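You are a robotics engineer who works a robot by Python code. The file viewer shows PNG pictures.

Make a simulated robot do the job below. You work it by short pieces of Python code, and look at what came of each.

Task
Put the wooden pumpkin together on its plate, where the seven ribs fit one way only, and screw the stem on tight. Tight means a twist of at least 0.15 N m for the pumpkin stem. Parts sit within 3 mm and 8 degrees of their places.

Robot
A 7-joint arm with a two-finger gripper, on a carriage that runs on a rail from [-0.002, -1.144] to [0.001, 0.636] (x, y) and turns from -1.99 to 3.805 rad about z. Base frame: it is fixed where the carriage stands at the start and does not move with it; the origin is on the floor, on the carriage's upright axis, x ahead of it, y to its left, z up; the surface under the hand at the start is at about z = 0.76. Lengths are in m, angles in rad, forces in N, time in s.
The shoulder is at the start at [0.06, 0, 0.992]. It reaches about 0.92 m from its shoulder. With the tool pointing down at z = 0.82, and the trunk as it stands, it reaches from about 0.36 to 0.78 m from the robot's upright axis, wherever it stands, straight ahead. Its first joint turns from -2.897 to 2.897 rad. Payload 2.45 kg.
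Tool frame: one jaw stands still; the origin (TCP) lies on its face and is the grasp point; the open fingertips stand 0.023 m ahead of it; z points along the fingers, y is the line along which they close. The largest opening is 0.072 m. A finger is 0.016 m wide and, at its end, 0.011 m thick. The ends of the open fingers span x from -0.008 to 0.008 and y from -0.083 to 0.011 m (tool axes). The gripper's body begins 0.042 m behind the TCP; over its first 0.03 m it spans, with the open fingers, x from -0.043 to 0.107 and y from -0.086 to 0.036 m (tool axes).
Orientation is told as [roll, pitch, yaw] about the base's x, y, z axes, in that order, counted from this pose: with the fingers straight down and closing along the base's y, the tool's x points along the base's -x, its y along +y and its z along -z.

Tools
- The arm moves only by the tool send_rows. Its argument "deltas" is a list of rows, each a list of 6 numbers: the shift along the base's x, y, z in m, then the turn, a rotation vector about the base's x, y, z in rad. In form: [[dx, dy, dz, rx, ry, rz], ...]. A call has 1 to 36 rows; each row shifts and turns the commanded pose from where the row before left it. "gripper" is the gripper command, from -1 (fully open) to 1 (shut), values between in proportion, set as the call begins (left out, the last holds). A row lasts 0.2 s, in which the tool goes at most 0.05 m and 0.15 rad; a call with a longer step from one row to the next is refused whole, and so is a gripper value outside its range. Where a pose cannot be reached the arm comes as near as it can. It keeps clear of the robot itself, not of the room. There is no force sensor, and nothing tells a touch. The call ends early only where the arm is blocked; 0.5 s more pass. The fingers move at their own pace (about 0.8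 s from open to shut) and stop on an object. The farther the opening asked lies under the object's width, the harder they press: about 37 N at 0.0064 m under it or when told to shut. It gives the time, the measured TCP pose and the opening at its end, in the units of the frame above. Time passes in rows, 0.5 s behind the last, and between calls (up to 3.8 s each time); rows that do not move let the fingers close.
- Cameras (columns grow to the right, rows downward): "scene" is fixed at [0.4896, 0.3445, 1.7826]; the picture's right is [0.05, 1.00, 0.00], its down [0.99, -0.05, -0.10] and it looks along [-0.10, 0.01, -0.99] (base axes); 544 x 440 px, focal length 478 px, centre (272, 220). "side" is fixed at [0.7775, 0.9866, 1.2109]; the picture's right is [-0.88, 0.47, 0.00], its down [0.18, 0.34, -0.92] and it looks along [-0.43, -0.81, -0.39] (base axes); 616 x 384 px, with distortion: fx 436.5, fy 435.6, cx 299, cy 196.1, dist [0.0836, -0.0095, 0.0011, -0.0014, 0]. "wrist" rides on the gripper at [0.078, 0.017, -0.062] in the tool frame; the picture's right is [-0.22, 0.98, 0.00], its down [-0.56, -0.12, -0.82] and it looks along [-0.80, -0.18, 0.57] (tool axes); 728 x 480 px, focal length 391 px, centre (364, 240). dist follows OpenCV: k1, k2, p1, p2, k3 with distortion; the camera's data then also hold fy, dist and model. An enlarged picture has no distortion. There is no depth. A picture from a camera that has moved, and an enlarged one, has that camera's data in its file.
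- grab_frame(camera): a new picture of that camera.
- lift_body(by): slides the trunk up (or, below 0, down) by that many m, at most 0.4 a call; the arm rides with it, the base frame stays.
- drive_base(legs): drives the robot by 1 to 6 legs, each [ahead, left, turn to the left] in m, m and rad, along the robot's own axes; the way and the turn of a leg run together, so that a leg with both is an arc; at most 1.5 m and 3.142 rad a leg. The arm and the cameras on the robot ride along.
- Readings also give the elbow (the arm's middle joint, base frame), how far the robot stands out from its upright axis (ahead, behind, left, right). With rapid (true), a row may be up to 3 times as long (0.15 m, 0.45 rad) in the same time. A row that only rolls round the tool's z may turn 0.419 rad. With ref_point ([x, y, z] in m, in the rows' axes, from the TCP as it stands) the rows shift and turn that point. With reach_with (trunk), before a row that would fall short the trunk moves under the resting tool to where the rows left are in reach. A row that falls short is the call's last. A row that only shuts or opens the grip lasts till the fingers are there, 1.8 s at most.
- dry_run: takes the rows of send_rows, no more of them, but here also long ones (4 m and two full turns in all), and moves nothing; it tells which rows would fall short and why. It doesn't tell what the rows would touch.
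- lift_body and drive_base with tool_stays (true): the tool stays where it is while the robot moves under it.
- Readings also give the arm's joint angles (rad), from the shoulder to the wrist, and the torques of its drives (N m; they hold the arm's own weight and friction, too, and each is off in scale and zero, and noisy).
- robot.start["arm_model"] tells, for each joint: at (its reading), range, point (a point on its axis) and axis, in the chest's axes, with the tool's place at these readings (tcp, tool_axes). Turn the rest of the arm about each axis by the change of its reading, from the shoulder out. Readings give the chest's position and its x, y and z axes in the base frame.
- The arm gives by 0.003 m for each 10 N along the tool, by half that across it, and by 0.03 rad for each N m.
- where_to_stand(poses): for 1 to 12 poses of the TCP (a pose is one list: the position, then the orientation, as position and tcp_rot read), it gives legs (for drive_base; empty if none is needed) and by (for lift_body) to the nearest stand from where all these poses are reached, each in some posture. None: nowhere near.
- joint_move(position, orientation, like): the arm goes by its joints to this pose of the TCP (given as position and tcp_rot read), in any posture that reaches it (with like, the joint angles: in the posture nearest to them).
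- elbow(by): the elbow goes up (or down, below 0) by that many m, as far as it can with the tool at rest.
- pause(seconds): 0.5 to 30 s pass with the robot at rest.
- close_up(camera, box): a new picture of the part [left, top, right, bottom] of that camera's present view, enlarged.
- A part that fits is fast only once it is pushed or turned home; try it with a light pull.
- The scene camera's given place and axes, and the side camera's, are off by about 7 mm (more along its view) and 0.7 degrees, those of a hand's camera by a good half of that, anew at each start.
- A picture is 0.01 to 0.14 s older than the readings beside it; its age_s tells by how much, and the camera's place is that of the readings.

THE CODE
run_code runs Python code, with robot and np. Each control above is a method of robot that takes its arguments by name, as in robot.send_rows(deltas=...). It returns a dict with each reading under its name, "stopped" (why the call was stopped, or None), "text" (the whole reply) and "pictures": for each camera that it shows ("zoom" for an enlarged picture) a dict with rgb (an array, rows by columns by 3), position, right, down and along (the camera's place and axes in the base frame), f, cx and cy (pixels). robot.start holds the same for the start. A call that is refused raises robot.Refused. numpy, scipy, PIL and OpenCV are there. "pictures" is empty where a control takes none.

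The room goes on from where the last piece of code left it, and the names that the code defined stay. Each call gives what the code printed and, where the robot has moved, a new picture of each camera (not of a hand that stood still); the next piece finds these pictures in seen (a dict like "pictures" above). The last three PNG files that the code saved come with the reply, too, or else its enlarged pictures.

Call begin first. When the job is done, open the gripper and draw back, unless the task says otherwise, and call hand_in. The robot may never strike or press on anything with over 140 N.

Request:
begin()

```text
The code runs in /workdir/runs/start0.
time_s: 0.0
position: [0.5239, -0.0526, 1.0549]
tcp_rot: [0.0, 0.0, 0.0]
opening: 0.0718
joint angles: [0.094, 0.328, -0.023, 1.759, -0.333, 1.239, -0.464]
joint torques: [-0.39, -17.85, 0.37, -7.35, -0.18, -0.25, 0.11]
elbow: [0.2282, -0.0167, 1.363]
trunk travel left (down, up): [-0.475, 0.115]
robot x, y, heading: [0.0003, -0.0036, 0.004]
stands out: [0.584, 0.228, 0.847, 1.354]
chest position: [0.0003, 0.0014, 0.9928]
chest axes: [[1.0, 0.0, 0.0], [0.0, 1.0, 0.0], [0.0, 0.0, 1.0]]
at 0 s; pictures: scene, wrist, side
```

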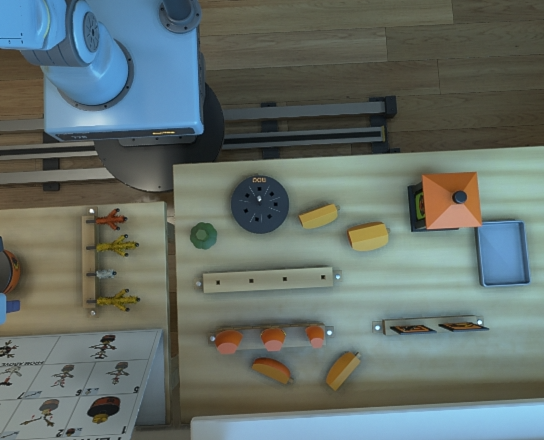

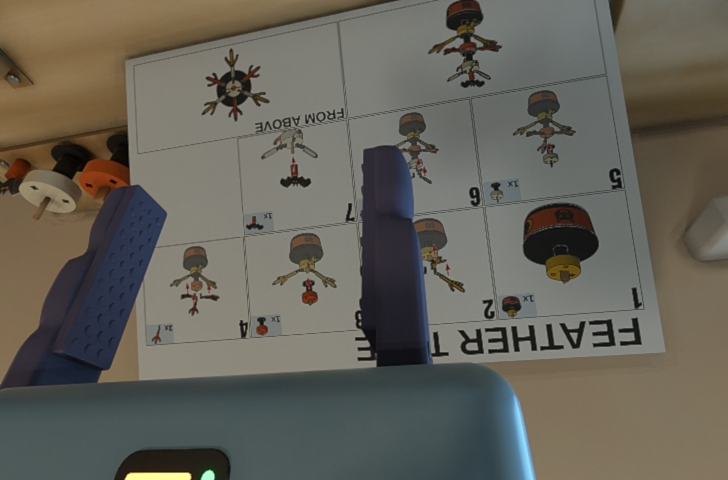

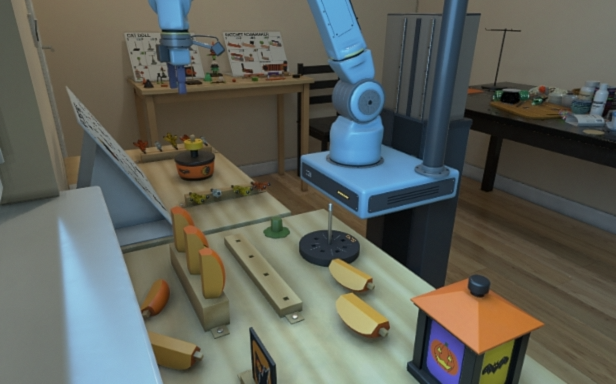

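```python
from PIL import Image
import json
def save(p,name):
    Image.fromarray(np.asarray(p['rgb']).astype(np.uint8)).save(name)
print({k:v for k,v in robot.start.items() if k not in('pictures',)})
r=robot.close_up(camera='scene',box=[180,160,400,400]); save(r['pictures']['zoom'],'a.png')
print({k:v for k,v in r['pictures']['zoom'].items() if k!='rgb'}, r['pictures']['zoom']['rgb'].shape)
r=robot.close_up(camera='scene',box=[220,165,310,245]); save(r['pictures']['zoom'],'b.png')
r=robot.close_up(camera='side',box=[120,190,420,384]); save(r['pictures']['zoom'],'c.png')
```

```text
{'stopped': None, 'text': 'time_s: 0.0\nposition: [0.5239, -0.0526, 1.0549]\ntcp_rot: [0.0, 0.0, 0.0]\nopening: 0.0718\njoint angles: [0.094, 0.328, -0.023, 1.759, -0.333, 1.239, -0.464]\njoint torques: [-0.39, -17.85, 0.37, -7.35, -0.18, -0.25, 0.11]\nelbow: [0.2282, -0.0167, 1.363]\ntrunk travel left (down, up): [-0.475, 0.115]\nrobot x, y, heading: [0.0003, -0.0036, 0.004]\nstands out: [0.584, 0.228, 0.847, 1.354]\nchest position: [0.0003, 0.0014, 0.9928]\nchest axes: [[1.0, 0.0, 0.0], [0.0, 1.0, 0.0], [0.0, 0.0, 1.0]]', 'time_s': 0.0, 'position': [0.5239, -0.0526, 1.0549], 'tcp_rot': [0.0, 0.0, 0.0], 'opening': 0.0718, 'joint angles': [0.094, 0.328, -0.023, 1.759, -0.333, 1.239, -0.464], 'joint torques': [-0.39, -17.85, 0.37, -7.35, -0.18, -0.25, 0.11], 'elbow': [0.2282, -0.0167, 1.363], 'trunk travel left (down, up)': [-0.475, 0.115], 'robot x, y, heading': [0.0003, -0.0036, 0.004], 'stands out': [0.584, 0.228, 0.847, 1.354], 'chest position': [0.0003, 0.0014, 0.9928], 'chest axes': [[1.0, 0.0, 0.0], [0.0, 1.0, 0.0], [0.0, 0.0, 1.0]], 'arm_model': {'at': [0.09477, 0.32742, -0.02286, 1.75982, -0.33423, 1.23971, -0.46338], 'range': [[-2.86234, 2.86234], [-1.46608, 2.05949], [-2.56563, 2.56563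], [0.03491, 2.56563], [-2.86234, 2.86234], [-2.86234, 2.86234], [-3.00197, 3.00197]], 'point': [[0.06, 0.0, -0.1684], [0.06, 0.0, 0.0], [0.099, -0.0037, 0.1153], [0.2259, -0.0166, 0.372], [0.3343, -0.0294, 0.3541], [0.5245, -0.0525, 0.2453], [0.5246, -0.0525, 0.1753]], 'axis': [[0.0, 0.0, -1.0], [0.0946, 0.9955, 0.0], [0.3201, -0.0304, 0.9469], [0.1161, 0.9932, -0.0073], [0.8633, -0.1046, -0.4937], [0.3873, 0.7746, -0.4999], [0.0003, 0.0001, -1.0]], 'slides': [False, False, False, False, False, False, False], 'tcp': [0.5246, -0.0525, 0.0637], 'tool_axes': [[-1.0, 0.0001, -0.0003], [0.0001, 1.0, 0.0001], [0.0003, 0.0001, -1.0]]}}
{'position': array([0.4896, 0.3445, 1.7826]), 'right': array([0.0508, 0.9987, 0.    ]), 'down': array([ 0.9932, -0.0506, -0.1046]), 'along': array([-0.1045,  0.0053, -0.9945]), 'f': 875.8, 'cx': 239.0, 'cy': 110.0, 'age_s': 0.053} (440, 544, 3)
at 0 s; pictures: a.png, b.png, c.png
```

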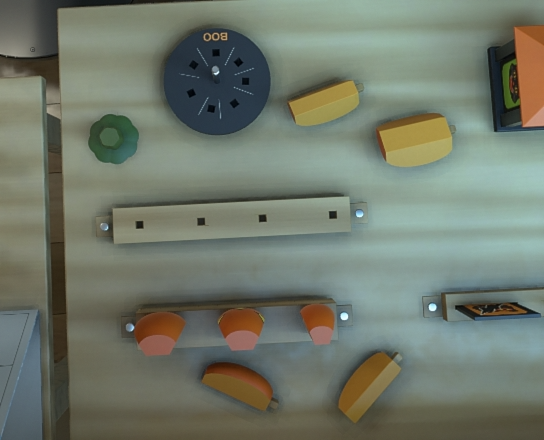

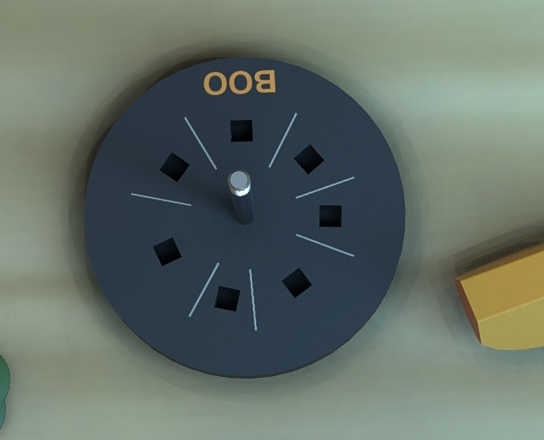

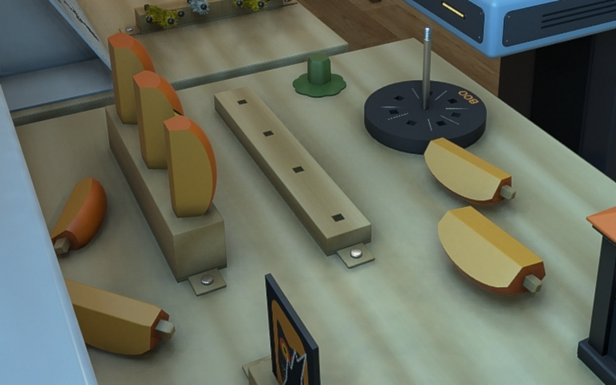

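```python
r=robot.close_up(camera='scene',box=[290,190,400,270]); save(r['pictures']['zoom'],'a.png')
r=robot.close_up(camera='scene',box=[205,310,335,395]); save(r['pictures']['zoom'],'b.png')
r=robot.close_up(camera='scene',box=[290,320,380,395]); save(r['pictures']['zoom'],'c.png')
```

```text
at 0 s; pictures: a.png, b.png, c.png
```

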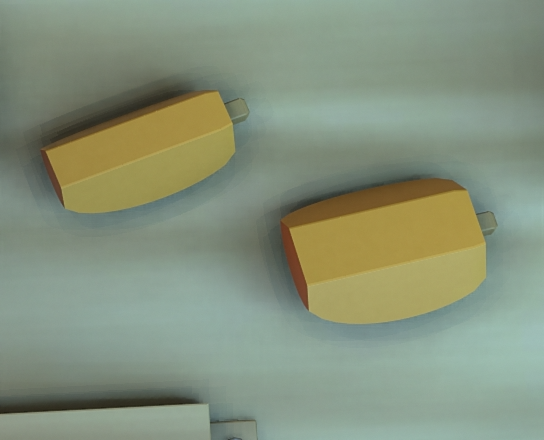

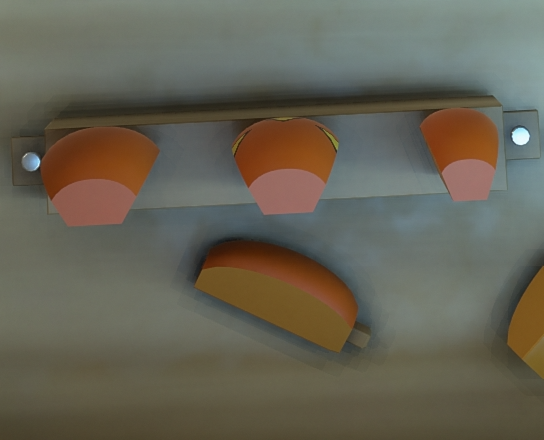

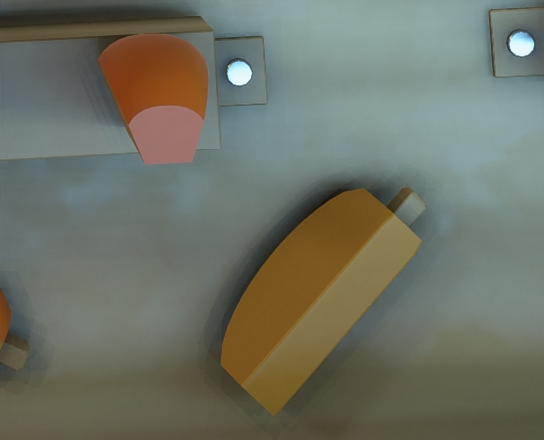

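```python
r=robot.close_up(camera='side',box=[255,195,375,275]); save(r['pictures']['zoom'],'a.png')
r=robot.close_up(camera='side',box=[300,250,420,345]); save(r['pictures']['zoom'],'b.png')
r=robot.close_up(camera='side',box=[125,200,285,380]); save(r['pictures']['zoom'],'c.png')
```

```text
at 0 s; pictures: a.png, b.png, c.png
```

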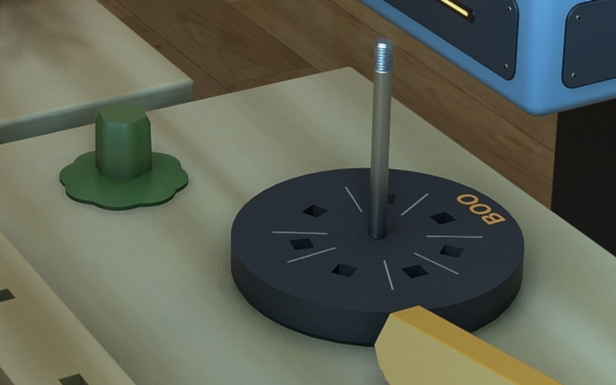

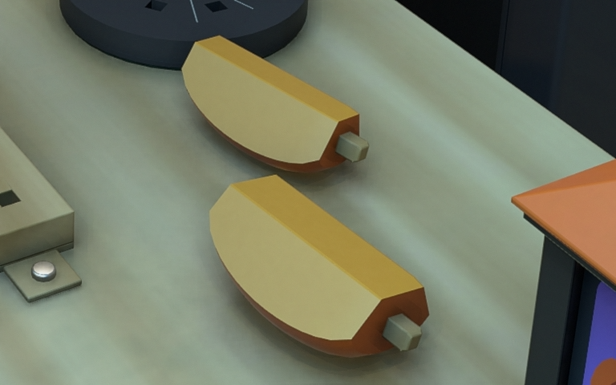

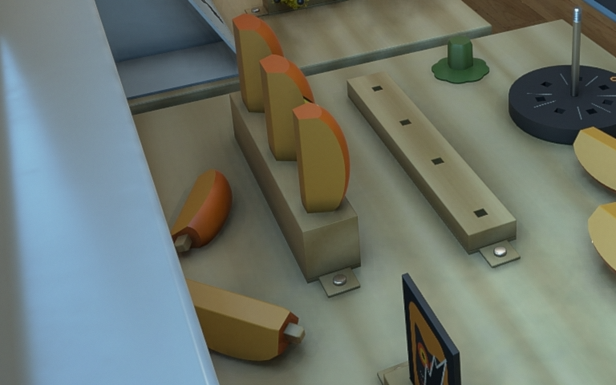

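```python
import cv2
from scipy.spatial.transform import Rotation as Rot
np.set_printoptions(precision=4,suppress=True,linewidth=160)
def ray(p,u,v):
    if 'dist' in p and p['dist'] is not None and np.any(np.array(p['dist'])!=0):
        K=np.array([[p['f'],0,p['cx']],[0,p.get('fy',p['f']),p['cy']],[0,0,1.]])
        x,y=cv2.undistortPoints(np.array([[[u,v]]],float),K,np.array(p['dist'],float))[0,0]
    else:
        x=(u-p['cx'])/p['f']; y=(v-p['cy'])/p.get('fy',p['f'])
    d=np.array(p['along'])+x*np.array(p['right'])+y*np.array(p['down'])
    return np.array(p['position'],float),d/np.linalg.norm(d)
def onz(p,u,v,z):
    o,d=ray(p,u,v); return o+d*(z-o[2])/d[2]
def tri(*obs):
    A=np.zeros((3,3));b=np.zeros(3);R=[]
    for p,u,v in obs:
        o,d=ray(p,u,v);M=np.eye(3)-np.outer(d,d);A+=M;b+=M@o;R.append((o,M))
    X=np.linalg.solve(A,b)
    return X,[round(float(np.linalg.norm(M@(X-o))),4) for o,M in R]
def proj(p,X):
    X=np.atleast_2d(X)-np.array(p['position']);z=X@np.array(p['along'])
    x=X@np.array(p['right'])/z;y=X@np.array(p['down'])/z
    if 'dist' in p and p['dist'] is not None:
        k1,k2,p1,p2,k3=p['dist'];r2=x*x+y*y;c=1+k1*r2+k2*r2*r2+k3*r2**3
        x,y=x*c+2*p1*x*y+p2*(r2+2*x*x),y*c+p1*(r2+2*y*y)+2*p2*x*y
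    return np.stack([p['cx']+p['f']*x,p['cy']+p.get('fy',p['f'])*y],-1)
def cu(cam,box,name=None):
    p=robot.close_up(camera=cam,box=[int(b) for b in box])['pictures']['zoom']
    if name: save(p,name)
    return p
S0=robot.start['pictures']['scene'];D0=robot.start['pictures']['side'];W0=robot.start['pictures']['wrist']
for p in (S0,D0,W0): print({k:v for k,v in p.items() if k!='rgb'})
sp=cu('scene',[220,165,310,245]); dp=cu('side',[255,195,375,275])
sa=cu('scene',[180,160,400,400]); dc=cu('side',[125,200,285,380]); sb=cu('scene',[205,310,335,395])
print('rod top',tri((sp,239,180),(dp,384,43)))
print('rod base',tri((sp,245,216),(dp,377,236)))
for a,b in [((330,216),(414,271)),((296,283),(344,270)),((227,298),(302,244)),((167,252),(315,211)),((309,159),(451,251)),((241,131),(443,218))]:
    print('hole',tri((sp,*a),(dp,*b)))
print('stem top',tri((sa,109,136),(dp,123,113)))
for a,b in [((140,225),(377,89)),((201,221),(405,122)),((263,218),(437,161)),((333,215),(481,212))]:
    print('rackhole',tri((sa,*a),(dc,*b)))
print('screw',tri((sa,359,213),(dc,500,252)),tri((sa,344,316),(dc,339,279)))
print('rib tops',tri((sb,95,202),(dc,247,20)),tri((sb,287,192),(dc,274,62)),tri((sb,469,180),(dc,309,110)))
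print('board top',tri((S0,134,425),(D0,68,87)))
print('table corner',tri((S0,174,165),(D0,325,208)))
print('table corner other',tri((S0,165,202),(D0,292,211)))
```

```text
{'position': array([0.4896, 0.3445, 1.7826]), 'right': array([0.0508, 0.9987, 0.    ]), 'down': array([ 0.9932, -0.0506, -0.1046]), 'along': array([-0.1045,  0.0053, -0.9945]), 'f': 477.7, 'cx': 272.0, 'cy': 220.0, 'age_s': 0.053}
{'position': array([0.7775, 0.9866, 1.2109]), 'right': array([-0.8835,  0.4684,  0.    ]), 'down': array([ 0.1809,  0.3413, -0.9224]), 'along': array([-0.432 , -0.8149, -0.3863]), 'f': 436.5, 'cx': 299.0, 'cy': 196.1, 'fy': 435.6, 'dist': array([ 0.0836, -0.0095,  0.0011, -0.0014,  0.    ]), 'model': 'radial', 'age_s': 0.051}
{'position': array([ 0.4475, -0.0358,  1.1175]), 'right': array([ 0.2175,  0.976 , -0.0005]), 'down': array([ 0.5608, -0.1246,  0.8185]), 'along': array([ 0.7989, -0.1783, -0.5745]), 'f': 391.2, 'cx': 364.0, 'cy': 240.0, 'age_s': 0.046}
rod top (array([0.3519, 0.3246, 0.8663]), [0.0037, 0.0037])
rod base (array([0.3524, 0.3245, 0.777 ]), [0.0037, 0.0037])
hole (array([0.3543, 0.3571, 0.7771]), [0.004, 0.004])
hole (array([0.3795, 0.3429, 0.7771]), [0.0038, 0.0038])
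hole (array([0.384 , 0.3161, 0.7772]), [0.0038, 0.0038])
hole (array([0.365 , 0.2939, 0.7775]), [0.0037, 0.0037])
hole (array([0.3316, 0.3502, 0.7771]), [0.004, 0.004])
hole (array([0.3191, 0.3245, 0.7772]), [0.0037, 0.0037])
stem top (array([0.4116, 0.1998, 0.7949]), [0.0041, 0.0041])
rackhole (array([0.5132, 0.2294, 0.7786]), [0.0038, 0.0038])
rackhole (array([0.5125, 0.2987, 0.7787]), [0.0041, 0.0041])
rackhole (array([0.5127, 0.3692, 0.7784]), [0.0042, 0.0042])
rackhole (array([0.5126, 0.4492, 0.7786]), [0.0034, 0.0034])
screw (array([0.5124, 0.4808, 0.7632]), [0.0037, 0.0037]) (array([0.628 , 0.4563, 0.7652]), [0.0036, 0.0036])
rib tops (array([0.6312, 0.255 , 0.8856]), [0.0036, 0.0036]) (array([0.6313, 0.3393, 0.8847]), [0.0036, 0.0036]) (array([0.6296, 0.4198, 0.8836]), [0.0028, 0.0028])
board top (array([0.7307, 0.1337, 1.0804]), [0.0323, 0.0323])
table corner (array([0.254 , 0.1425, 0.7639]), [0.0024, 0.0024])
table corner other (array([0.3346, 0.1207, 0.7641]), [0.0029, 0.0029])
at 0 s; pictures: 013_zoom.png, 014_zoom.png, 015_zoom.png
```

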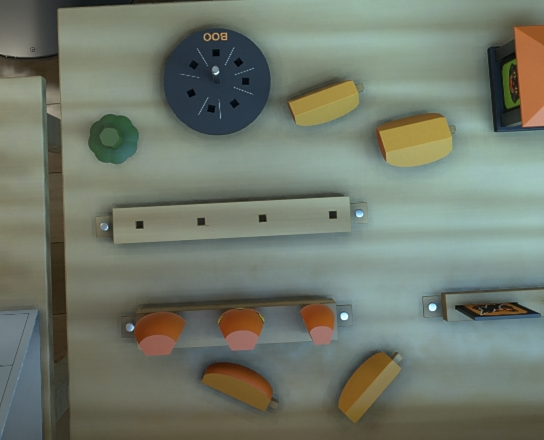

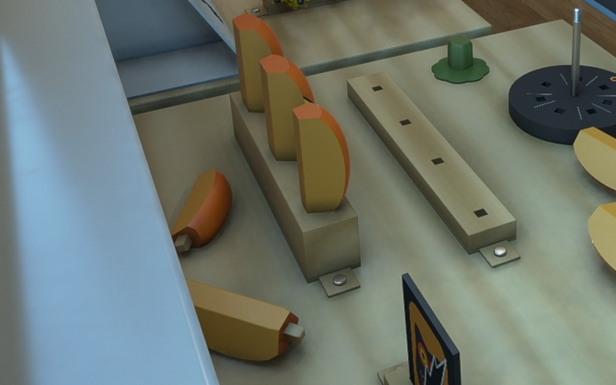

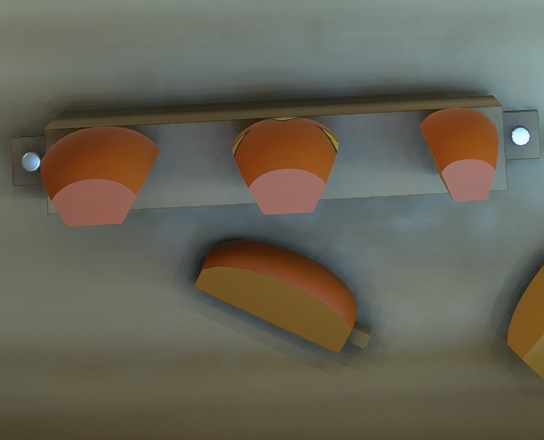

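```python
a=cu('side',[130,0,250,110],'a.png')
b=cu('side',[0,0,308,384],'b.png')
c=cu('scene',[0,220,272,440],'c.png')
print(robot.start['text'])
```

```text
time_s: 0.0
position: [0.5239, -0.0526, 1.0549]
tcp_rot: [0.0, 0.0, 0.0]
opening: 0.0718
joint angles: [0.094, 0.328, -0.023, 1.759, -0.333, 1.239, -0.464]
joint torques: [-0.39, -17.85, 0.37, -7.35, -0.18, -0.25, 0.11]
elbow: [0.2282, -0.0167, 1.363]
trunk travel left (down, up): [-0.475, 0.115]
robot x, y, heading: [0.0003, -0.0036, 0.004]
stands out: [0.584, 0.228, 0.847, 1.354]
chest position: [0.0003, 0.0014, 0.9928]
chest axes: [[1.0, 0.0, 0.0], [0.0, 1.0, 0.0], [0.0, 0.0, 1.0]]
at 0 s; pictures: a.png, b.png, c.png
```

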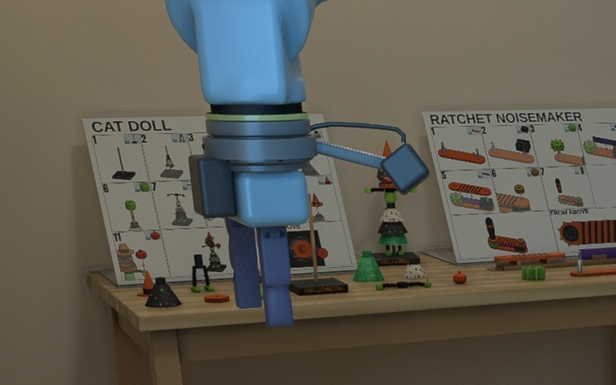

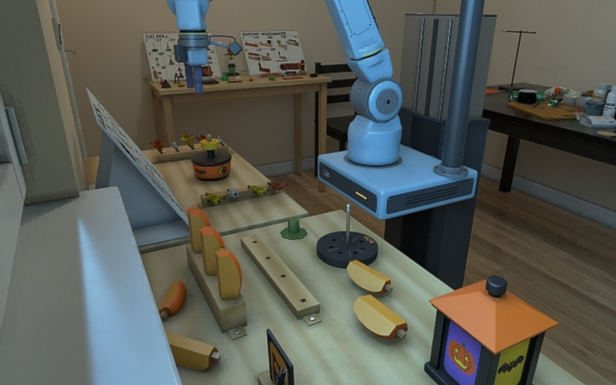

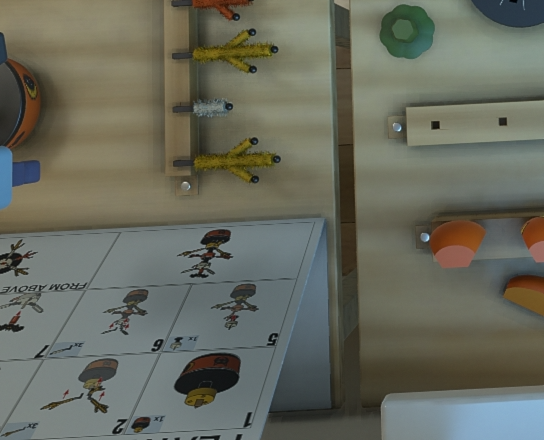

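```python
print('sill',tri((S0,191,417),(D0,99,186)))
print(onz(S0,163,329,0.76), onz(S0,500,405,0.9))
c=onz(sp,245,216,0.777)
an=[]
for u,v in [(185,118),(296,113),(354,177),(353,256),(256,330),(190,316),(131,194)]:
    d=onz(sp,u,v,0.777)-c; an.append(np.degrees(np.arctan2(d[1],d[0]))); print(d,an[-1])
an=np.sort(an);print(an,np.diff(np.r_[an,an[0]+360]))
for u,v in [(330,216),(296,283),(227,298),(167,252),(174,167),(241,131),(309,159)]:
    d=onz(sp,u,v,0.777)-c; print('hole',np.hypot(*d[:2]),np.degrees(np.arctan2(d[1],d[0])))
for pts in [[(66,226),(122,223),(139,194),(95,179),(51,198)],[(263,214),(314,212),(325,186),(287,169),(248,188)],[(453,201),(488,200),(496,170),(469,159),(441,172)]]:
    P=np.array([onz(sb,u,v,0.884) for u,v in pts]);print(P[:,:2].round(4).tolist(),np.linalg.norm(P[0]-P[1]),np.linalg.norm(P[2]-P[4]))
a=cu('scene',[205,315,255,365],'a.png');b=cu('scene',[250,315,300,365],'b.png');c_=cu('side',[160,200,240,310],'c.png')
```

```text
sill (array([0.7411, 0.1908, 0.9274]), [0.007, 0.007])
[0.6006 0.1094 0.76  ] [0.7492 0.7388 0.9   ]
[-0.0395 -0.0214  0.    ] -151.55727329588817
[-0.0393  0.0217  0.    ] 151.0664258598253
[-0.0131  0.0428  0.    ] 106.95526630333758
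[0.0177 0.0408 0.    ] 66.61501446995871
[0.0444 0.0021 0.    ] 2.694347128112182
[ 0.0377 -0.023   0.    ] -31.394663510098958
[-0.0108 -0.0436  0.    ] -103.92528475528732
[-151.5573 -103.9253  -31.3947    2.6943   66.615   106.9553  151.0664] [47.632  72.5306 34.089  63.9207 40.3403 44.1112 57.3763]
hole 0.0328258377280353 87.08809531626721
hole 0.03265516908139958 34.21153598786898
hole 0.032575179200545236 -15.047150552517746
hole 0.03314857815964589 -67.9150951094761
hole 0.03351776394148065 -127.71602453814114
hole 0.03327477291812898 179.90302472127487
hole 0.03326374057360471 129.09698482482307
[[0.6375, 0.2427], [0.6375, 0.2673], [0.6254, 0.2753], [0.618, 0.2562], [0.6252, 0.2366]] 0.024610371702476888 0.03871817413636633
[[0.6368, 0.3293], [0.6371, 0.3517], [0.6261, 0.3572], [0.618, 0.3408], [0.6253, 0.3233]] 0.02242375521902528 0.033886312631496635
[[0.6354, 0.413], [0.6358, 0.4284], [0.6231, 0.4327], [0.6177, 0.4211], [0.6227, 0.4085]] 0.015397416781278137 0.024240196664622973
at 0 s; pictures: a.png, b.png, c.png
```

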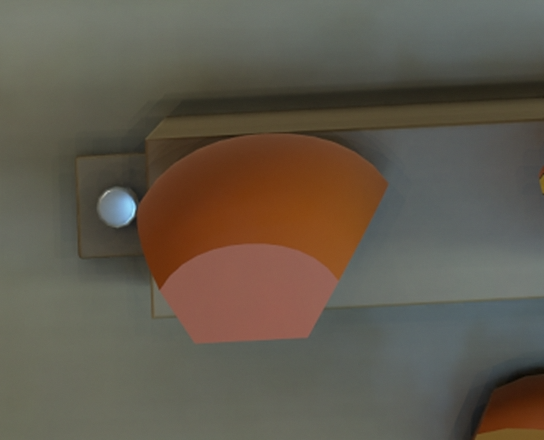

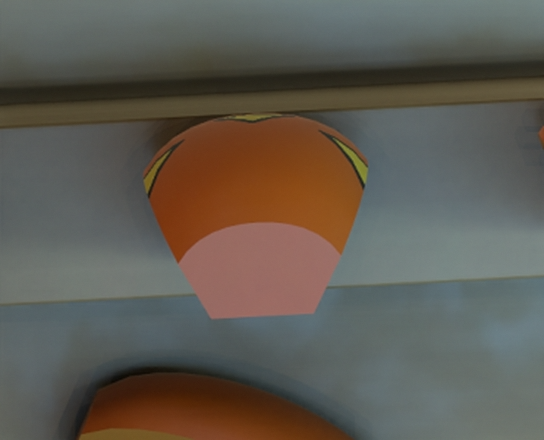

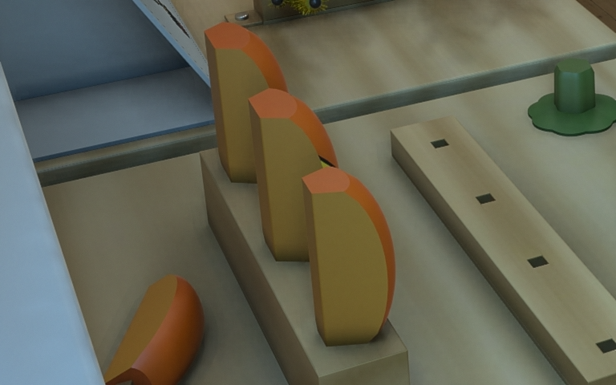

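```python
R0=np.diag([-1.,1,-1])
def Rt(rpy): return Rot.from_euler('xyz',rpy).as_matrix()@R0
def rpy(R): return Rot.from_matrix(R@R0).as_euler('xyz')
def Rz(a): return Rot.from_euler('z',a,degrees=True).as_matrix()
def Rax(ax,a): ax=np.array(ax,float); return Rot.from_rotvec(ax/np.linalg.norm(ax)*np.radians(a)).as_matrix()
for nm,(u,v) in dict(A=(319,216),B=(368,236),C=(271,371),D=(343,370),lantern=(452,200)).items(): print(nm,onz(S0,u,v,0.78 if nm!='lantern' else 0.9))
poses=[]
for ph in [180,-128,-68,-15,34,87,129]:
    a=np.radians(ph); poses.append([0.352+0.02*np.cos(a),0.3245+0.02*np.sin(a),0.835,0,0,np.radians((ph+90+180)%360-180)])
poses+= [[0.635,0.255,0.865,0,0,-np.pi/2],[0.635,0.42,0.865,0,0,-np.pi/2],[0.41,0.2,0.8,0,0,0],[0.69,0.47,0.8,0,0,0],[0.352,0.3245,0.95,0,0,0]]
print(robot.where_to_stand(poses=poses)['text'])
```

```text
A [0.3808 0.4494 0.78  ]
B [0.4283 0.5497 0.78  ]
C [0.6939 0.332  0.78  ]
D [0.6993 0.479  0.78  ]
lantern [0.3764 0.6866 0.9   ]
legs: [[0.0004, 0.2234, 0.0]]
by: 0.1
at 0 s; pictures: scene, wrist, side
```

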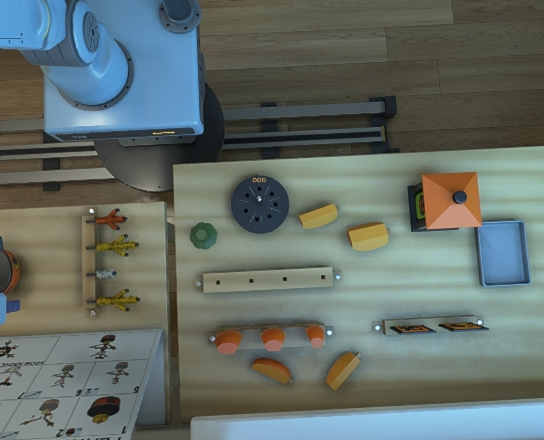

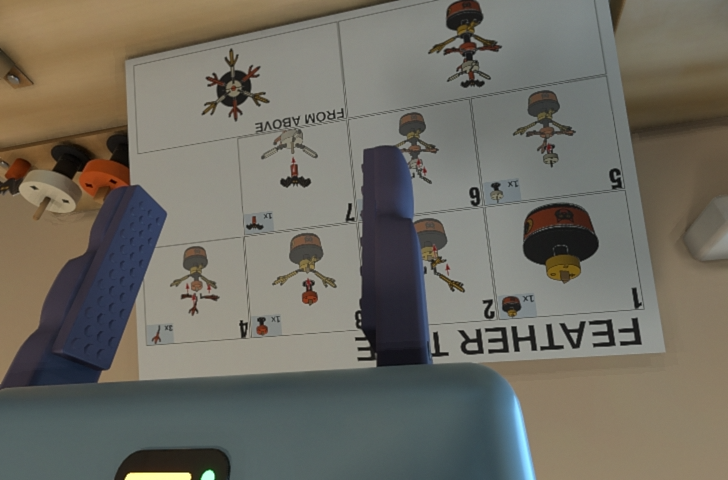

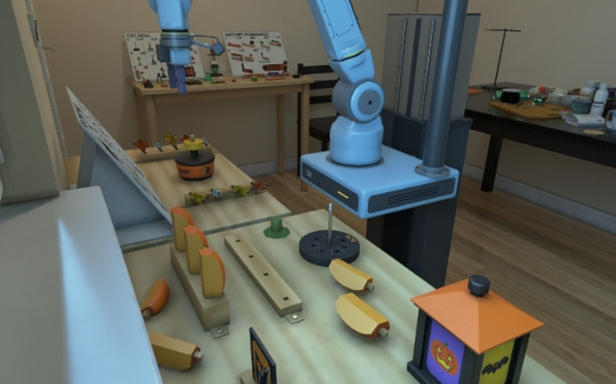

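```python
from scipy.optimize import least_squares
AM=robot.start['arm_model']; Q0=np.array(AM['at']); QR=np.array(AM['range']); PT=np.array(AM['point']); AX=np.array(AM['axis']); AX/=np.linalg.norm(AX,axis=1)[:,None]
TCP0=np.array(AM['tcp']); TA0=Rot.from_matrix(np.array(AM['tool_axes']).T).as_matrix()
def rod(a,t):
    K=np.array([[0,-a[2],a[1]],[a[2],0,-a[0]],[-a[1],a[0],0]]); return np.eye(3)+np.sin(t)*K+(1-np.cos(t))*K@K
def fk(q,full=False):
    R=np.eye(3);t=np.zeros(3);pts=[];axs=[]
    for i in range(7):
        pts.append(R@PT[i]+t);axs.append(R@AX[i])
        Ri=rod(AX[i],q[i]-Q0[i]); t=R@(PT[i]-Ri@PT[i])+t; R=R@Ri
    if full: return R@TCP0+t,R@TA0,np.array(pts),np.array(axs)
    return R@TCP0+t,R@TA0
def ik(p,R,chest,q0,n=100):
    q=np.array(q0,float); p=np.array(p)-chest
    for it in range(n):
        pp,RR,pts,axs=fk(q,True)
        e=np.r_[p-pp,0.2*Rot.from_matrix(R@RR.T).as_rotvec()]
        if np.linalg.norm(e)<1e-5: break
        J=np.vstack([np.cross(axs,pp-pts).T,0.2*axs.T])
        dq=J.T@np.linalg.solve(J@J.T+1e-4*np.eye(6),e)
        m=np.abs(dq).max()
        if m>0.3: dq*=0.3/m
        q=np.clip(q+dq,QR[:,0],QR[:,1])
    return q,np.linalg.norm(e)
for cy_,cz in [(0.22,1.09),(0.1,1.09),(0.1,0.99),(0.0,0.99),(0.55,1.09)]:
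    print(cy_,cz)
    for P in poses:
        q,e=ik(P[:3],Rt(P[3:]),np.array([0,cy_,cz]),np.r_[Q0[:6],np.clip(Q0[6]-P[5],-2.9,2.9)])
        print('  ',np.round(P,2),q.round(2),round(e,4))
```

```text
0.22 1.09
   [ 0.33  0.32  0.84  0.    0.   -1.57] [-0.35  0.81  0.02  2.54  0.13 -0.24  1.93] 0.0
   [ 0.34  0.31  0.84  0.    0.   -0.66] [-0.29  0.81  0.02  2.53  0.12 -0.23  0.96] 0.0
   [0.36 0.31 0.84 0.   0.   0.38] [-0.27  0.81  0.01  2.48  0.1  -0.17 -0.12] 0.0
   [0.37 0.32 0.84 0.   0.   1.31] [-0.3   0.81  0.01  2.43  0.08 -0.11 -1.02] 0.0
   [0.37 0.34 0.84 0.   0.   2.16] [-0.35  0.81  0.01  2.42  0.08 -0.1  -1.83] 0.0
   [0.35 0.34 0.84 0.   0.   3.09] [-0.42  0.81 -0.02  2.46 -0.11 -0.14 -2.5 ] 0.0
   [ 0.34  0.34  0.84  0.    0.   -2.46] [-0.39  0.81  0.02  2.5   0.11 -0.19  2.85] 0.0
   [ 0.64  0.26  0.86  0.    0.   -1.57] [-0.06  0.97 -0.    1.55 -0.18  0.72  1.44] 0.0
   [ 0.64  0.42  0.86  0.    0.   -1.57] [-0.33  1.03  0.02  1.4  -0.24  0.83  1.7 ] 0.0
   [0.41 0.2  0.8  0.   0.   0.  ] [ 0.06  0.91  0.    2.33  0.06 -0.11 -0.06] 0.0
   [0.69 0.47 0.8  0.   0.   0.  ] [-0.38  1.31  0.    0.94 -0.28  1.04  0.1 ] 0.0
   [0.35 0.32 0.95 0.   0.   0.  ] [-0.33  0.44  0.02  2.5  -0.1   0.24  0.32] 0.0
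0.1 1.09
   [ 0.33  0.32  0.84  0.    0.   -1.57] [-0.69  0.81  0.    2.35  0.05 -0.02  2.22] 0.0
   [ 0.34  0.31  0.84  0.    0.   -0.66] [-0.64  0.81  0.    2.36  0.06 -0.04  1.26] 0.0
   [0.36 0.31 0.84 0.   0.   0.38] [-0.6   0.82 -0.    2.32  0.03  0.01  0.18] 0.0
   [0.37 0.32 0.84 0.   0.   1.31] [-0.61  0.82 -0.    2.26  0.    0.07 -0.73] 0.0
   [0.37 0.34 0.84 0.   0.   2.16] [-0.65  0.83 -0.    2.24 -0.01  0.09 -1.55] 0.0
   [0.35 0.34 0.84 0.   0.   3.09] [-0.68  0.82  0.01  2.26 -0.19  0.07 -2.24] 0.0
   [ 0.34  0.34  0.84  0.    0.   -2.46] [-0.71  0.82 -0.01  2.3   0.16  0.03  3.  ] 0.0
   [ 0.64  0.26  0.86  0.    0.   -1.57] [-0.26  1.    0.01  1.46 -0.22  0.79  1.64] 0.0
   [ 0.64  0.42  0.86  0.    0.   -1.57] [-0.5   1.14  0.02  1.13 -0.3   1.02  1.82] 0.0
   [0.41 0.2  0.8  0.   0.   0.  ] [-0.27  0.91  0.    2.29  0.07 -0.07  0.24] 0.0
   [0.69 0.47 0.8  0.   0.   0.  ] [-0.53  1.65  0.    0.15 -0.47  1.58  0.06] 0.0038
   [0.35 0.32 0.95 0.   0.   0.  ] [-0.61  0.5   0.06  2.32 -0.19  0.37  0.65] 0.0
0.1 0.99
   [ 0.33  0.32  0.84  0.    0.   -1.57] [-0.66  0.53  0.04  2.37 -0.16  0.28  2.27] 0.0
   [ 0.34  0.31  0.84  0.    0.   -0.66] [-0.61  0.52  0.04  2.38 -0.15  0.27  1.32] 0.0
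   [0.36 0.31 0.84 0.   0.   0.38] [-0.57  0.54  0.04  2.34 -0.15  0.31  0.21] 0.0
   [0.37 0.32 0.84 0.   0.   1.31] [-0.58  0.56  0.04  2.28 -0.16  0.35 -0.71] 0.0
   [0.37 0.34 0.84 0.   0.   2.16] [-0.61  0.57  0.05  2.26 -0.17  0.37 -1.53] 0.0
   [0.35 0.34 0.84 0.   0.   3.09] [-0.59  0.56  0.13  2.28 -0.31  0.36 -2.27] 0.0
   [ 0.34  0.34  0.84  0.    0.   -2.46] [-0.75  0.54 -0.05  2.32  0.01  0.32  3.  ] 0.0
   [ 0.64  0.26  0.86  0.    0.   -1.57] [-0.25  0.84  0.03  1.46 -0.29  0.99  1.59] 0.0
   [ 0.64  0.42  0.86  0.    0.   -1.57] [-0.49  0.99  0.04  1.12 -0.38  1.21  1.77] 0.0
   [0.41 0.2  0.8  0.   0.   0.  ] [-0.28  0.63  0.    2.34 -0.05  0.2   0.23] 0.0
   [0.69 0.47 0.8  0.   0.   0.  ] [-0.53  1.4  -0.01  0.41 -0.46  1.59  0.06] 0.0
   [0.35 0.32 0.95 0.   0.   0.  ] [-0.5   0.28  0.19  2.24 -0.28  0.74  0.55] 0.0
0.0 0.99
   [ 0.33  0.32  0.84  0.    0.   -1.57] [-0.82  0.61  0.07  2.14 -0.22  0.46  2.43] 0.0
   [ 0.34  0.31  0.84  0.    0.   -0.66] [-0.78  0.6   0.07  2.16 -0.21  0.44  1.48] 0.0
   [0.36 0.31 0.84 0.   0.   0.38] [-0.75  0.62  0.07  2.12 -0.21  0.47  0.38] 0.0
   [0.37 0.32 0.84 0.   0.   1.31] [-0.75  0.64  0.07  2.06 -0.23  0.51 -0.55] 0.0
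   [0.37 0.34 0.84 0.   0.   2.16] [-0.77  0.65  0.07  2.03 -0.23  0.54 -1.39] 0.0
   [0.35 0.34 0.84 0.   0.   3.09] [-0.73  0.65  0.18  2.04 -0.38  0.54 -2.14] 0.0
   [ 0.34  0.34  0.84  0.    0.   -2.46] [-1.01  0.64 -0.16  2.08  0.1   0.51  3.  ] 0.0
   [ 0.64  0.26  0.86  0.    0.   -1.57] [-0.4   0.91  0.04  1.29 -0.34  1.1   1.72] 0.0
   [ 0.64  0.42  0.86  0.    0.   -1.57] [-0.62  1.19  0.03  0.68 -0.47  1.51  1.77] 0.0
   [0.41 0.2  0.8  0.   0.   0.  ] [-0.51  0.67  0.01  2.21 -0.11  0.3   0.48] 0.0
   [0.69 0.47 0.8  0.   0.   0.  ] [-0.61  1.39  0.27  0.44 -0.66  1.47  0.28] 0.0465
   [0.35 0.32 0.95 0.   0.   0.  ] [-0.67  0.41  0.21  2.02 -0.35  0.85  0.74] 0.0
0.55 1.09
   [ 0.33  0.32  0.84  0.    0.   -1.57] [ 0.69  0.81  0.    2.35  0.03 -0.02  0.86] 0.0
   [ 0.34  0.31  0.84  0.    0.   -0.66] [ 0.71  0.82 -0.    2.3   0.03  0.03 -0.09] 0.0
   [0.36 0.31 0.84 0.   0.   0.38] [ 0.68  0.83 -0.    2.24  0.03  0.09 -1.14] 0.0
   [0.37 0.32 0.84 0.   0.   1.31] [ 0.63  0.83 -0.    2.24  0.02  0.09 -2.01] 0.0
   [0.37 0.34 0.84 0.   0.   2.16] [ 0.61  0.82 -0.    2.28  0.03  0.05 -2.82] 0.0
   [0.35 0.34 0.84 0.   0.   3.09] [ 0.61  0.81 -0.01  2.33 -0.69 -0.01 -3.  ] 0.0
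   [ 0.34  0.34  0.84  0.    0.   -2.46] [ 0.65  0.81  0.    2.36  0.03 -0.03  1.8 ] 0.0
   [ 0.64  0.26  0.86  0.    0.   -1.57] [ 0.45  1.11 -0.05  1.2  -0.2   0.97  0.8 ] 0.0
   [ 0.64  0.42  0.86  0.    0.   -1.57] [ 0.21  0.99 -0.02  1.49 -0.17  0.77  1.13] 0.0
   [0.41 0.2  0.8  0.   0.   0.  ] [ 0.77  0.99 -0.02  1.84 -0.04  0.35 -0.92] 0.0
   [0.69 0.47 0.8  0.   0.   0.  ] [ 0.12  1.2  -0.02  1.22 -0.19  0.84 -0.36] 0.0
   [0.35 0.32 0.95 0.   0.   0.  ] [ 0.6   0.51 -0.07  2.31  0.01  0.38 -0.86] 0.0
at 0 s; pictures: none, as the robot has not moved
```

```python
r=robot.drive_base(legs=[[0,0.125,0]]); print(r['text'])
r=robot.pause(seconds=0.5); print(r['text'])
r=robot.send_rows(deltas=[[0,0,0,0,0,0]]); print(r['text']); print(r.keys())
```

```text
time_s: 1.4
position: [0.5256, 0.0711, 1.0561]
tcp_rot: [0.0, 0.0, 0.0]
opening: 0.0718
joint angles: [0.094, 0.328, -0.023, 1.759, -0.335, 1.239, -0.463]
joint torques: [0.26, -17.86, 0.58, -7.4, -0.15, -0.19, 0.1]
elbow: [0.2236, 0.1055, 1.3636]
trunk travel left (down, up): [-0.475, 0.115]
robot x, y, heading: [0.0003, 0.1254, 0.003]
stands out: [0.584, 0.228, 0.723, 1.477]
chest position: [-0.0001, 0.1242, 0.9921]
chest axes: [[1.0, 0.0, 0.0], [0.0, 1.0, -0.0001], [0.0, 0.0001, 1.0]]
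time_s: 1.9
position: [0.5256, 0.0716, 1.0561]
tcp_rot: [0.0, 0.0, 0.0]
opening: 0.0718
joint angles: [0.094, 0.328, -0.023, 1.759, -0.333, 1.239, -0.464]
joint torques: [-0.04, -17.65, 0.29, -7.54, -0.18, -0.21, 0.14]
elbow: [0.2237, 0.1044, 1.3622]
trunk travel left (down, up): [-0.475, 0.115]
robot x, y, heading: [0.0003, 0.1259, 0.003]
stands out: [0.584, 0.228, 0.723, 1.477]
chest position: [-0.0001, 0.1246, 0.9921]
chest axes: [[1.0, 0.0, 0.0], [0.0, 1.0, 0.0], [0.0, 0.0, 1.0]]
time_s: 2.2
position: [0.5252, 0.071, 1.0563]
tcp_rot: [0.0, 0.0, 0.0]
opening: 0.0718
joint angles: [0.094, 0.328, -0.023, 1.759, -0.333, 1.239, -0.463]
joint torques: [0.01, -17.87, 0.38, -7.37, -0.22, -0.22, 0.05]
elbow: [0.2237, 0.1044, 1.3622]
joints allow a turn about the tool's z of: [5.411, -3.142]
trunk travel left (down, up): [-0.475, 0.115]
robot x, y, heading: [-0.0, 0.1261, 0.0]
stands out: [0.584, 0.228, 0.723, 1.477]
chest position: [-0.0001, 0.1247, 0.9921]
chest axes: [[1.0, 0.0, 0.0], [0.0, 1.0, 0.0], [0.0, 0.0, 1.0]]
dict_keys(['stopped', 'text', 'time_s', 'position', 'tcp_rot', 'opening', 'joint angles', 'joint torques', 'elbow', "joints allow a turn about the tool's z of", 'trunk travel left (down, up)', 'robot x, y, heading', 'stands out', 'chest position', 'chest axes', 'pictures'])
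at 2 s; pictures: scene, wrist, side
```

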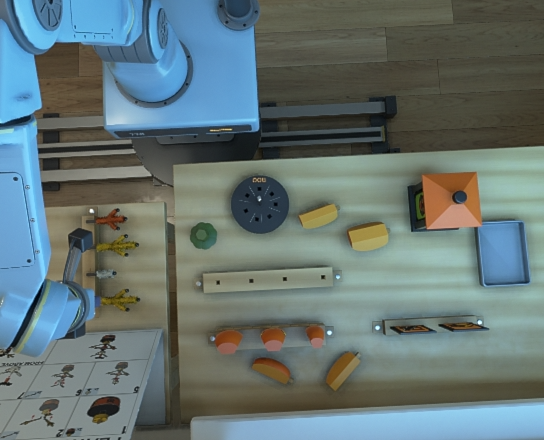

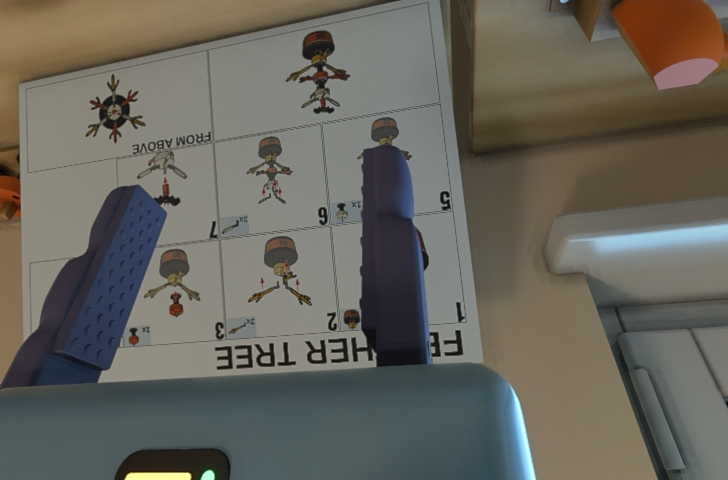

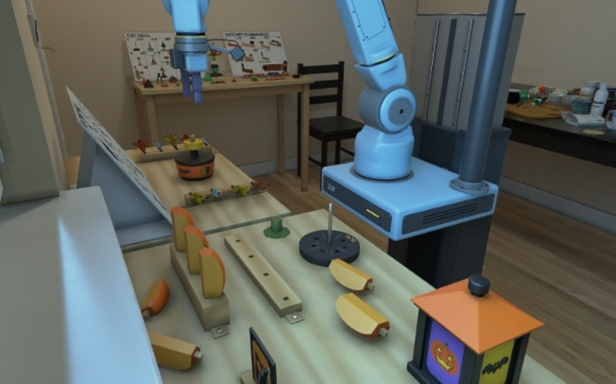

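```python
class St: pass
st=St(); st.p=np.array([0.5253,0.0712,1.0560]); st.R=Rt([0,0,0]); st.last=r; st.g=-1
LOG=[]
def meas(r=None):
    r=r or st.last
    return np.array(r['position']),Rt(r['tcp_rot'])
def rows_to(p0,Ra,p,R,v=0.03,w=0.12,via=None,n=None):
    d=np.array(p,float)-p0; rv=Rot.from_matrix(R@Ra.T).as_rotvec() if via is None else np.array(via,float)
    N=n or max(1,int(np.ceil(max(np.linalg.norm(d)/v,np.linalg.norm(rv)/w))))
    if N>=3 and n is None:
        wt=np.r_[0.5,np.ones(N-1),0.5]
    else: wt=np.ones(N)
    wt=wt/wt.sum()
    return [list(map(float,np.r_[d*k,rv*k])) for k in wt]
def send(rows,g=None,quiet=False):
    for i in range(0,len(rows),36):
        kw={}
        if g is not None: kw['gripper']=float(g); st.g=g
        r=robot.send_rows(deltas=rows[i:i+36],**kw); st.last=r
        for w in rows[i:i+36]:
            st.p=st.p+np.array(w[:3]); st.R=Rot.from_rotvec(w[3:]).as_matrix()@st.R
        mp,mR=meas()
        ep=mp-st.p; er=Rot.from_matrix(mR@st.R.T).as_rotvec()
        LOG.append((st.p.copy(),st.R.copy(),mp,mR,r['joint angles'],r['joint torques']))
        if not quiet or r['stopped']: print('at',mp,np.degrees(r['tcp_rot']).round(1),'err mm',(ep*1e3).round(1),'mrad',(er*1e3).round(0),'open',r['opening'],'q',np.round(r['joint angles'],2))
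        if r['stopped']:
            print('STOPPED',r['text']); st.p,st.R=mp,mR
            raise RuntimeError('stopped')
    return r
def go(p=None,R=None,v=0.03,w=0.12,g=None,via=None,quiet=False,n=None):
    p=st.p if p is None else np.array(p,float); R=st.R if R is None else R
    return send(rows_to(st.p,st.R,p,R,v,w,via,n),g,quiet)
def dry(p=None,R=None,via=None):
    p=st.p if p is None else np.array(p,float); R=st.R if R is None else R
    rows=rows_to(st.p,st.R,p,R,0.04,0.14,via)
    print(robot.dry_run(deltas=rows[:36])['text'])
def down(yaw): return Rz(yaw)@R0
def wrist(): return st.last['pictures']['wrist']
PC=np.array([0.3524,0.3245,0.777])
def viewpose(target,yaw,dist=0.06,z=0.91,side=0.0):
    R=down(yaw); p=np.array(target,float)+R[:,0]*dist+R[:,1]*side; p[2]=z; return p,R
go([0.48,0.25,1.0]); 
p,R=viewpose(PC,180,0.04,0.93)
dry(p,R,via=[0,0,np.pi])
dry(*viewpose(PC,90,0.04,0.93))
```

```text
at [0.4782 0.2498 0.9993] [0. 0. 0.] err mm [-1.8 -0.2 -0.7] mrad [0. 0. 0.] open 0.0718 q [-0.24  0.33  0.07  1.96 -0.3   1.    0.05]
every row is in reach
every row is in reach
at 4 s; pictures: scene, wrist, side
```

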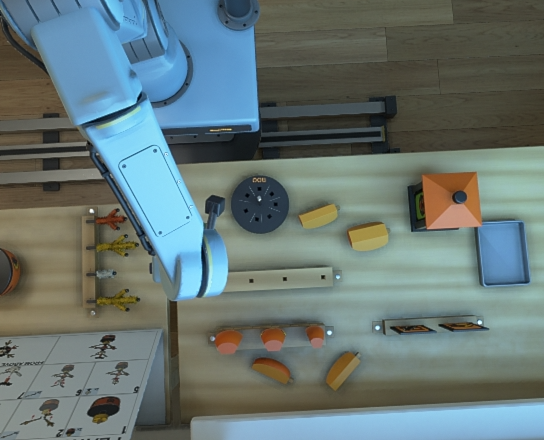

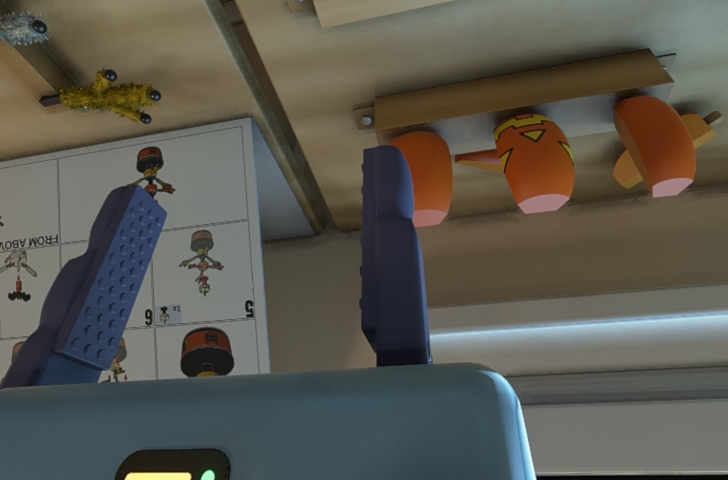

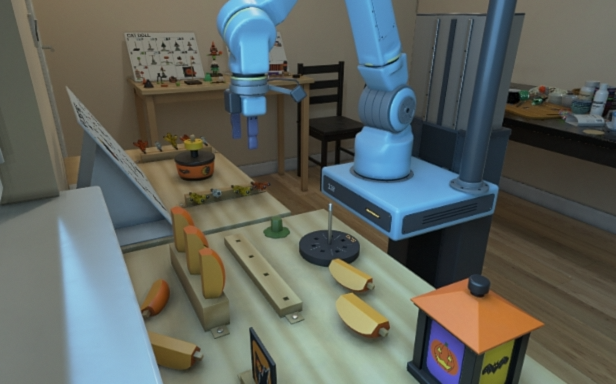

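```python
VIEWS=[]
def zoom_at(X,half=80,cam='wrist',pic=None,name=None):
    pic=pic or robot.grab_frame(camera=cam)['pictures'][cam]
    u,v=proj(pic,X)[0]; H,W=pic['rgb'].shape[:2]
    hw=half; hh=half*H/W
    u=np.clip(u,hw,W-hw); v=np.clip(v,hh,H-hh)
    return cu(cam,[round(u-hw),round(v-hh),round(u+hw),round(v+hh)],name)
def snap(X,half=130,name=None):
    w=wrist(); z=zoom_at(X,half,pic=w,name=name)
    d=dict(w=w,z=z,cp=st.p.copy(),cR=st.R.copy(),mp=meas()[0],mR=meas()[1],q=st.last['joint angles']); return d
go(*viewpose(PC,90,0.05,0.93))
go(*viewpose(PC,90,0.04,0.91)); VIEWS.append(snap(PC,name='a.png'))
print(st.last['text']); print({k:v for k,v in wrist().items() if k!='rgb'})
```

```text
at [0.3512 0.2746 0.93  ] [-0.1  0.2 90. ] err mm [-1.2  0.1  0. ] mrad [-3. -2.  0.] open 0.0718 q [-0.12  0.27  0.42  2.38 -0.38  0.6  -1.01]
at [0.3521 0.2836 0.9096] [-0.1  0.1 89.9] err mm [-0.3 -0.9 -0.4] mrad [-1. -2. -2.] open 0.0718 q [-0.17  0.33  0.39  2.39 -0.42  0.54 -0.91]
Traceback (most recent call last):
  File "code11", line 12, in <module>
    go(*viewpose(PC,90,0.04,0.91)); VIEWS.append(snap(PC,name='a.png'))
                                                 ~~~~^^^^^^^^^^^^^^^^^
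  File "code11", line 9, in snap
    w=wrist(); z=zoom_at(X,half,pic=w,name=name)
  File "code10", line 38, in wrist
    def wrist(): return st.last['pictures']['wrist']
                        ~~~~~~~~~~~~~~~~~~~^^^^^^^^^
KeyError: 'wrist'
at 9 s; pictures: scene, wrist, side
```

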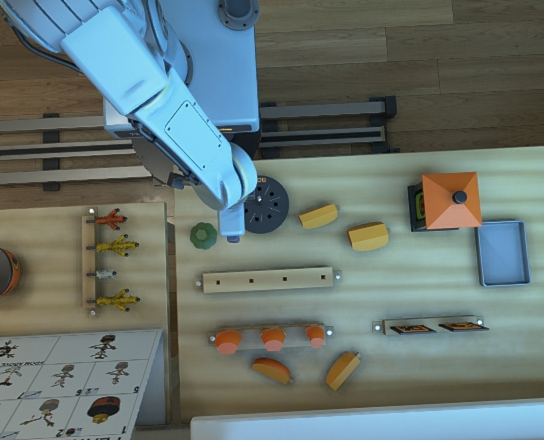

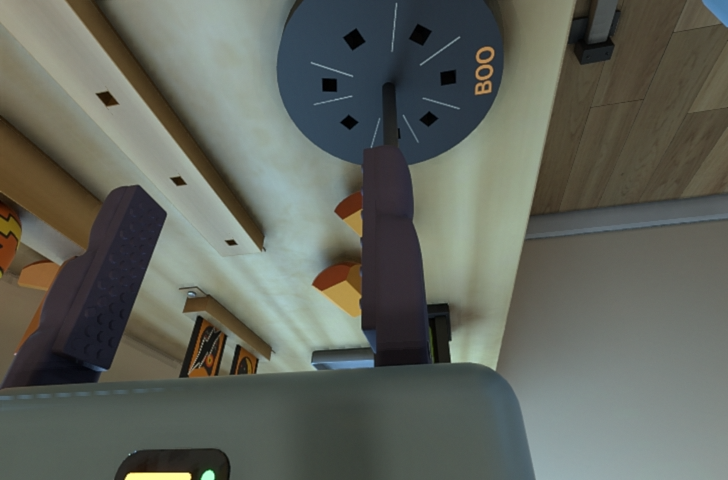

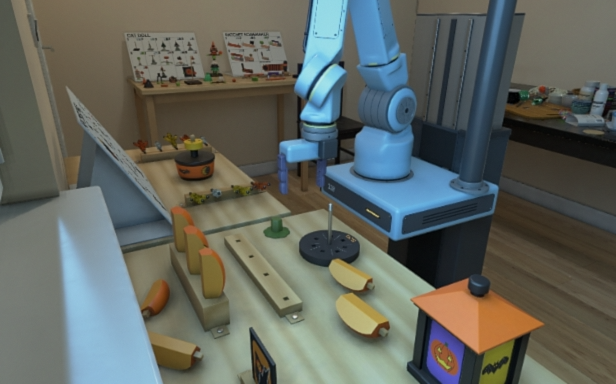

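```python
def wrist():
    return robot.grab_frame(camera='wrist')['pictures']['wrist']
VIEWS.append(snap(PC,name='a.png'))
print(st.last['text']); print({k:v for k,v in VIEWS[-1]['w'].items() if k!='rgb'});print({k:v for k,v in VIEWS[-1]['z'].items() if k!='rgb'})
for yaw,dist,z,side in [(90,0.08,0.91,-0.06),(135,0.05,0.91,0),(180,0.07,0.91,-0.05),(180,0.05,0.91,0),(45,0.05,0.91,0.0)]:
    p,R=viewpose(PC,yaw,dist,z,side)
    if yaw==45: go(*viewpose(PC,110,0.05,0.92),quiet=True)
    go(p,R); VIEWS.append(snap(PC,name='b.png'))
```

```text
time_s: 9.0
position: [0.3521, 0.2836, 0.9096]
tcp_rot: [-0.002, 0.001, 1.569]
opening: 0.0718
joint angles: [-0.171, 0.326, 0.387, 2.391, -0.421, 0.536, -0.911]
joint torques: [0.19, -13.57, 1.3, -4.51, -0.07, -0.2, 0.08]
elbow: [0.2188, 0.1654, 1.3659]
joints allow a turn about the tool's z of: [6.283, -2.793]
trunk travel left (down, up): [-0.475, 0.115]
robot x, y, heading: [-0.0, 0.1261, 0.0]
stands out: [0.438, 0.228, 0.723, 1.477]
chest position: [-0.0001, 0.1246, 0.9921]
chest axes: [[1.0, 0.0, -0.0001], [0.0, 1.0, 0.0001], [0.0001, -0.0001, 1.0]]
{'position': array([0.336 , 0.2056, 0.9732]), 'right': array([-0.9759,  0.2183, -0.005 ]), 'down': array([0.1213, 0.5611, 0.8188]), 'along': array([ 0.1815,  0.7984, -0.5741]), 'f': 391.2, 'cx': 364.0, 'cy': 240.0, 'age_s': 0.035}
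{'position': array([0.336 , 0.2056, 0.9732]), 'right': array([-0.9759,  0.2183, -0.005 ]), 'down': array([0.1213, 0.5611, 0.8188]), 'along': array([ 0.1815,  0.7984, -0.5741]), 'f': 1095.3, 'cx': 308.0, 'cy': 672.0, 'age_s': 0.035}
at [0.4116 0.2444 0.9094] [-0.1  0.1 89.9] err mm [-0.8 -0.1 -0.6] mrad [-1. -2. -2.] open 0.0718 q [-0.02  0.39  0.37  2.27 -0.44  0.6  -1.11]
at [0.3878 0.2888 0.91  ] [  0.   -0.1 134.9] err mm [ 0.  -0.3  0. ] mrad [ 1.  1. -1.] open 0.0718 q [ 0.01  0.41  0.58  2.29 -0.6   0.63 -1.61]
at [0.4216 0.3759 0.9097] [  -0.2    0.  -179.9] err mm [-0.8  1.4 -0.3] mrad [4. 0. 3.] open 0.0718 q [-0.05  0.59  0.74  2.05 -0.82  0.84 -2.2 ]
at [0.4017 0.3233 0.9109] [  -0.3    0.1 -180. ] err mm [-0.7 -1.2  0.9] mrad [ 5. -2.  1.] open 0.0718 q [ 0.07  0.52  0.76  2.19 -0.79  0.74 -2.22]
at [0.3169 0.2894 0.9102] [ 0.1 -0.2 45.1] err mm [-0.1  0.3  0.2] mrad [ 4. -1.  2.] open 0.0718 q [-0.36  0.27  0.24  2.48 -0.27  0.47 -0.18]
at 21 s; pictures: scene, wrist, side, a.png, b.png
```

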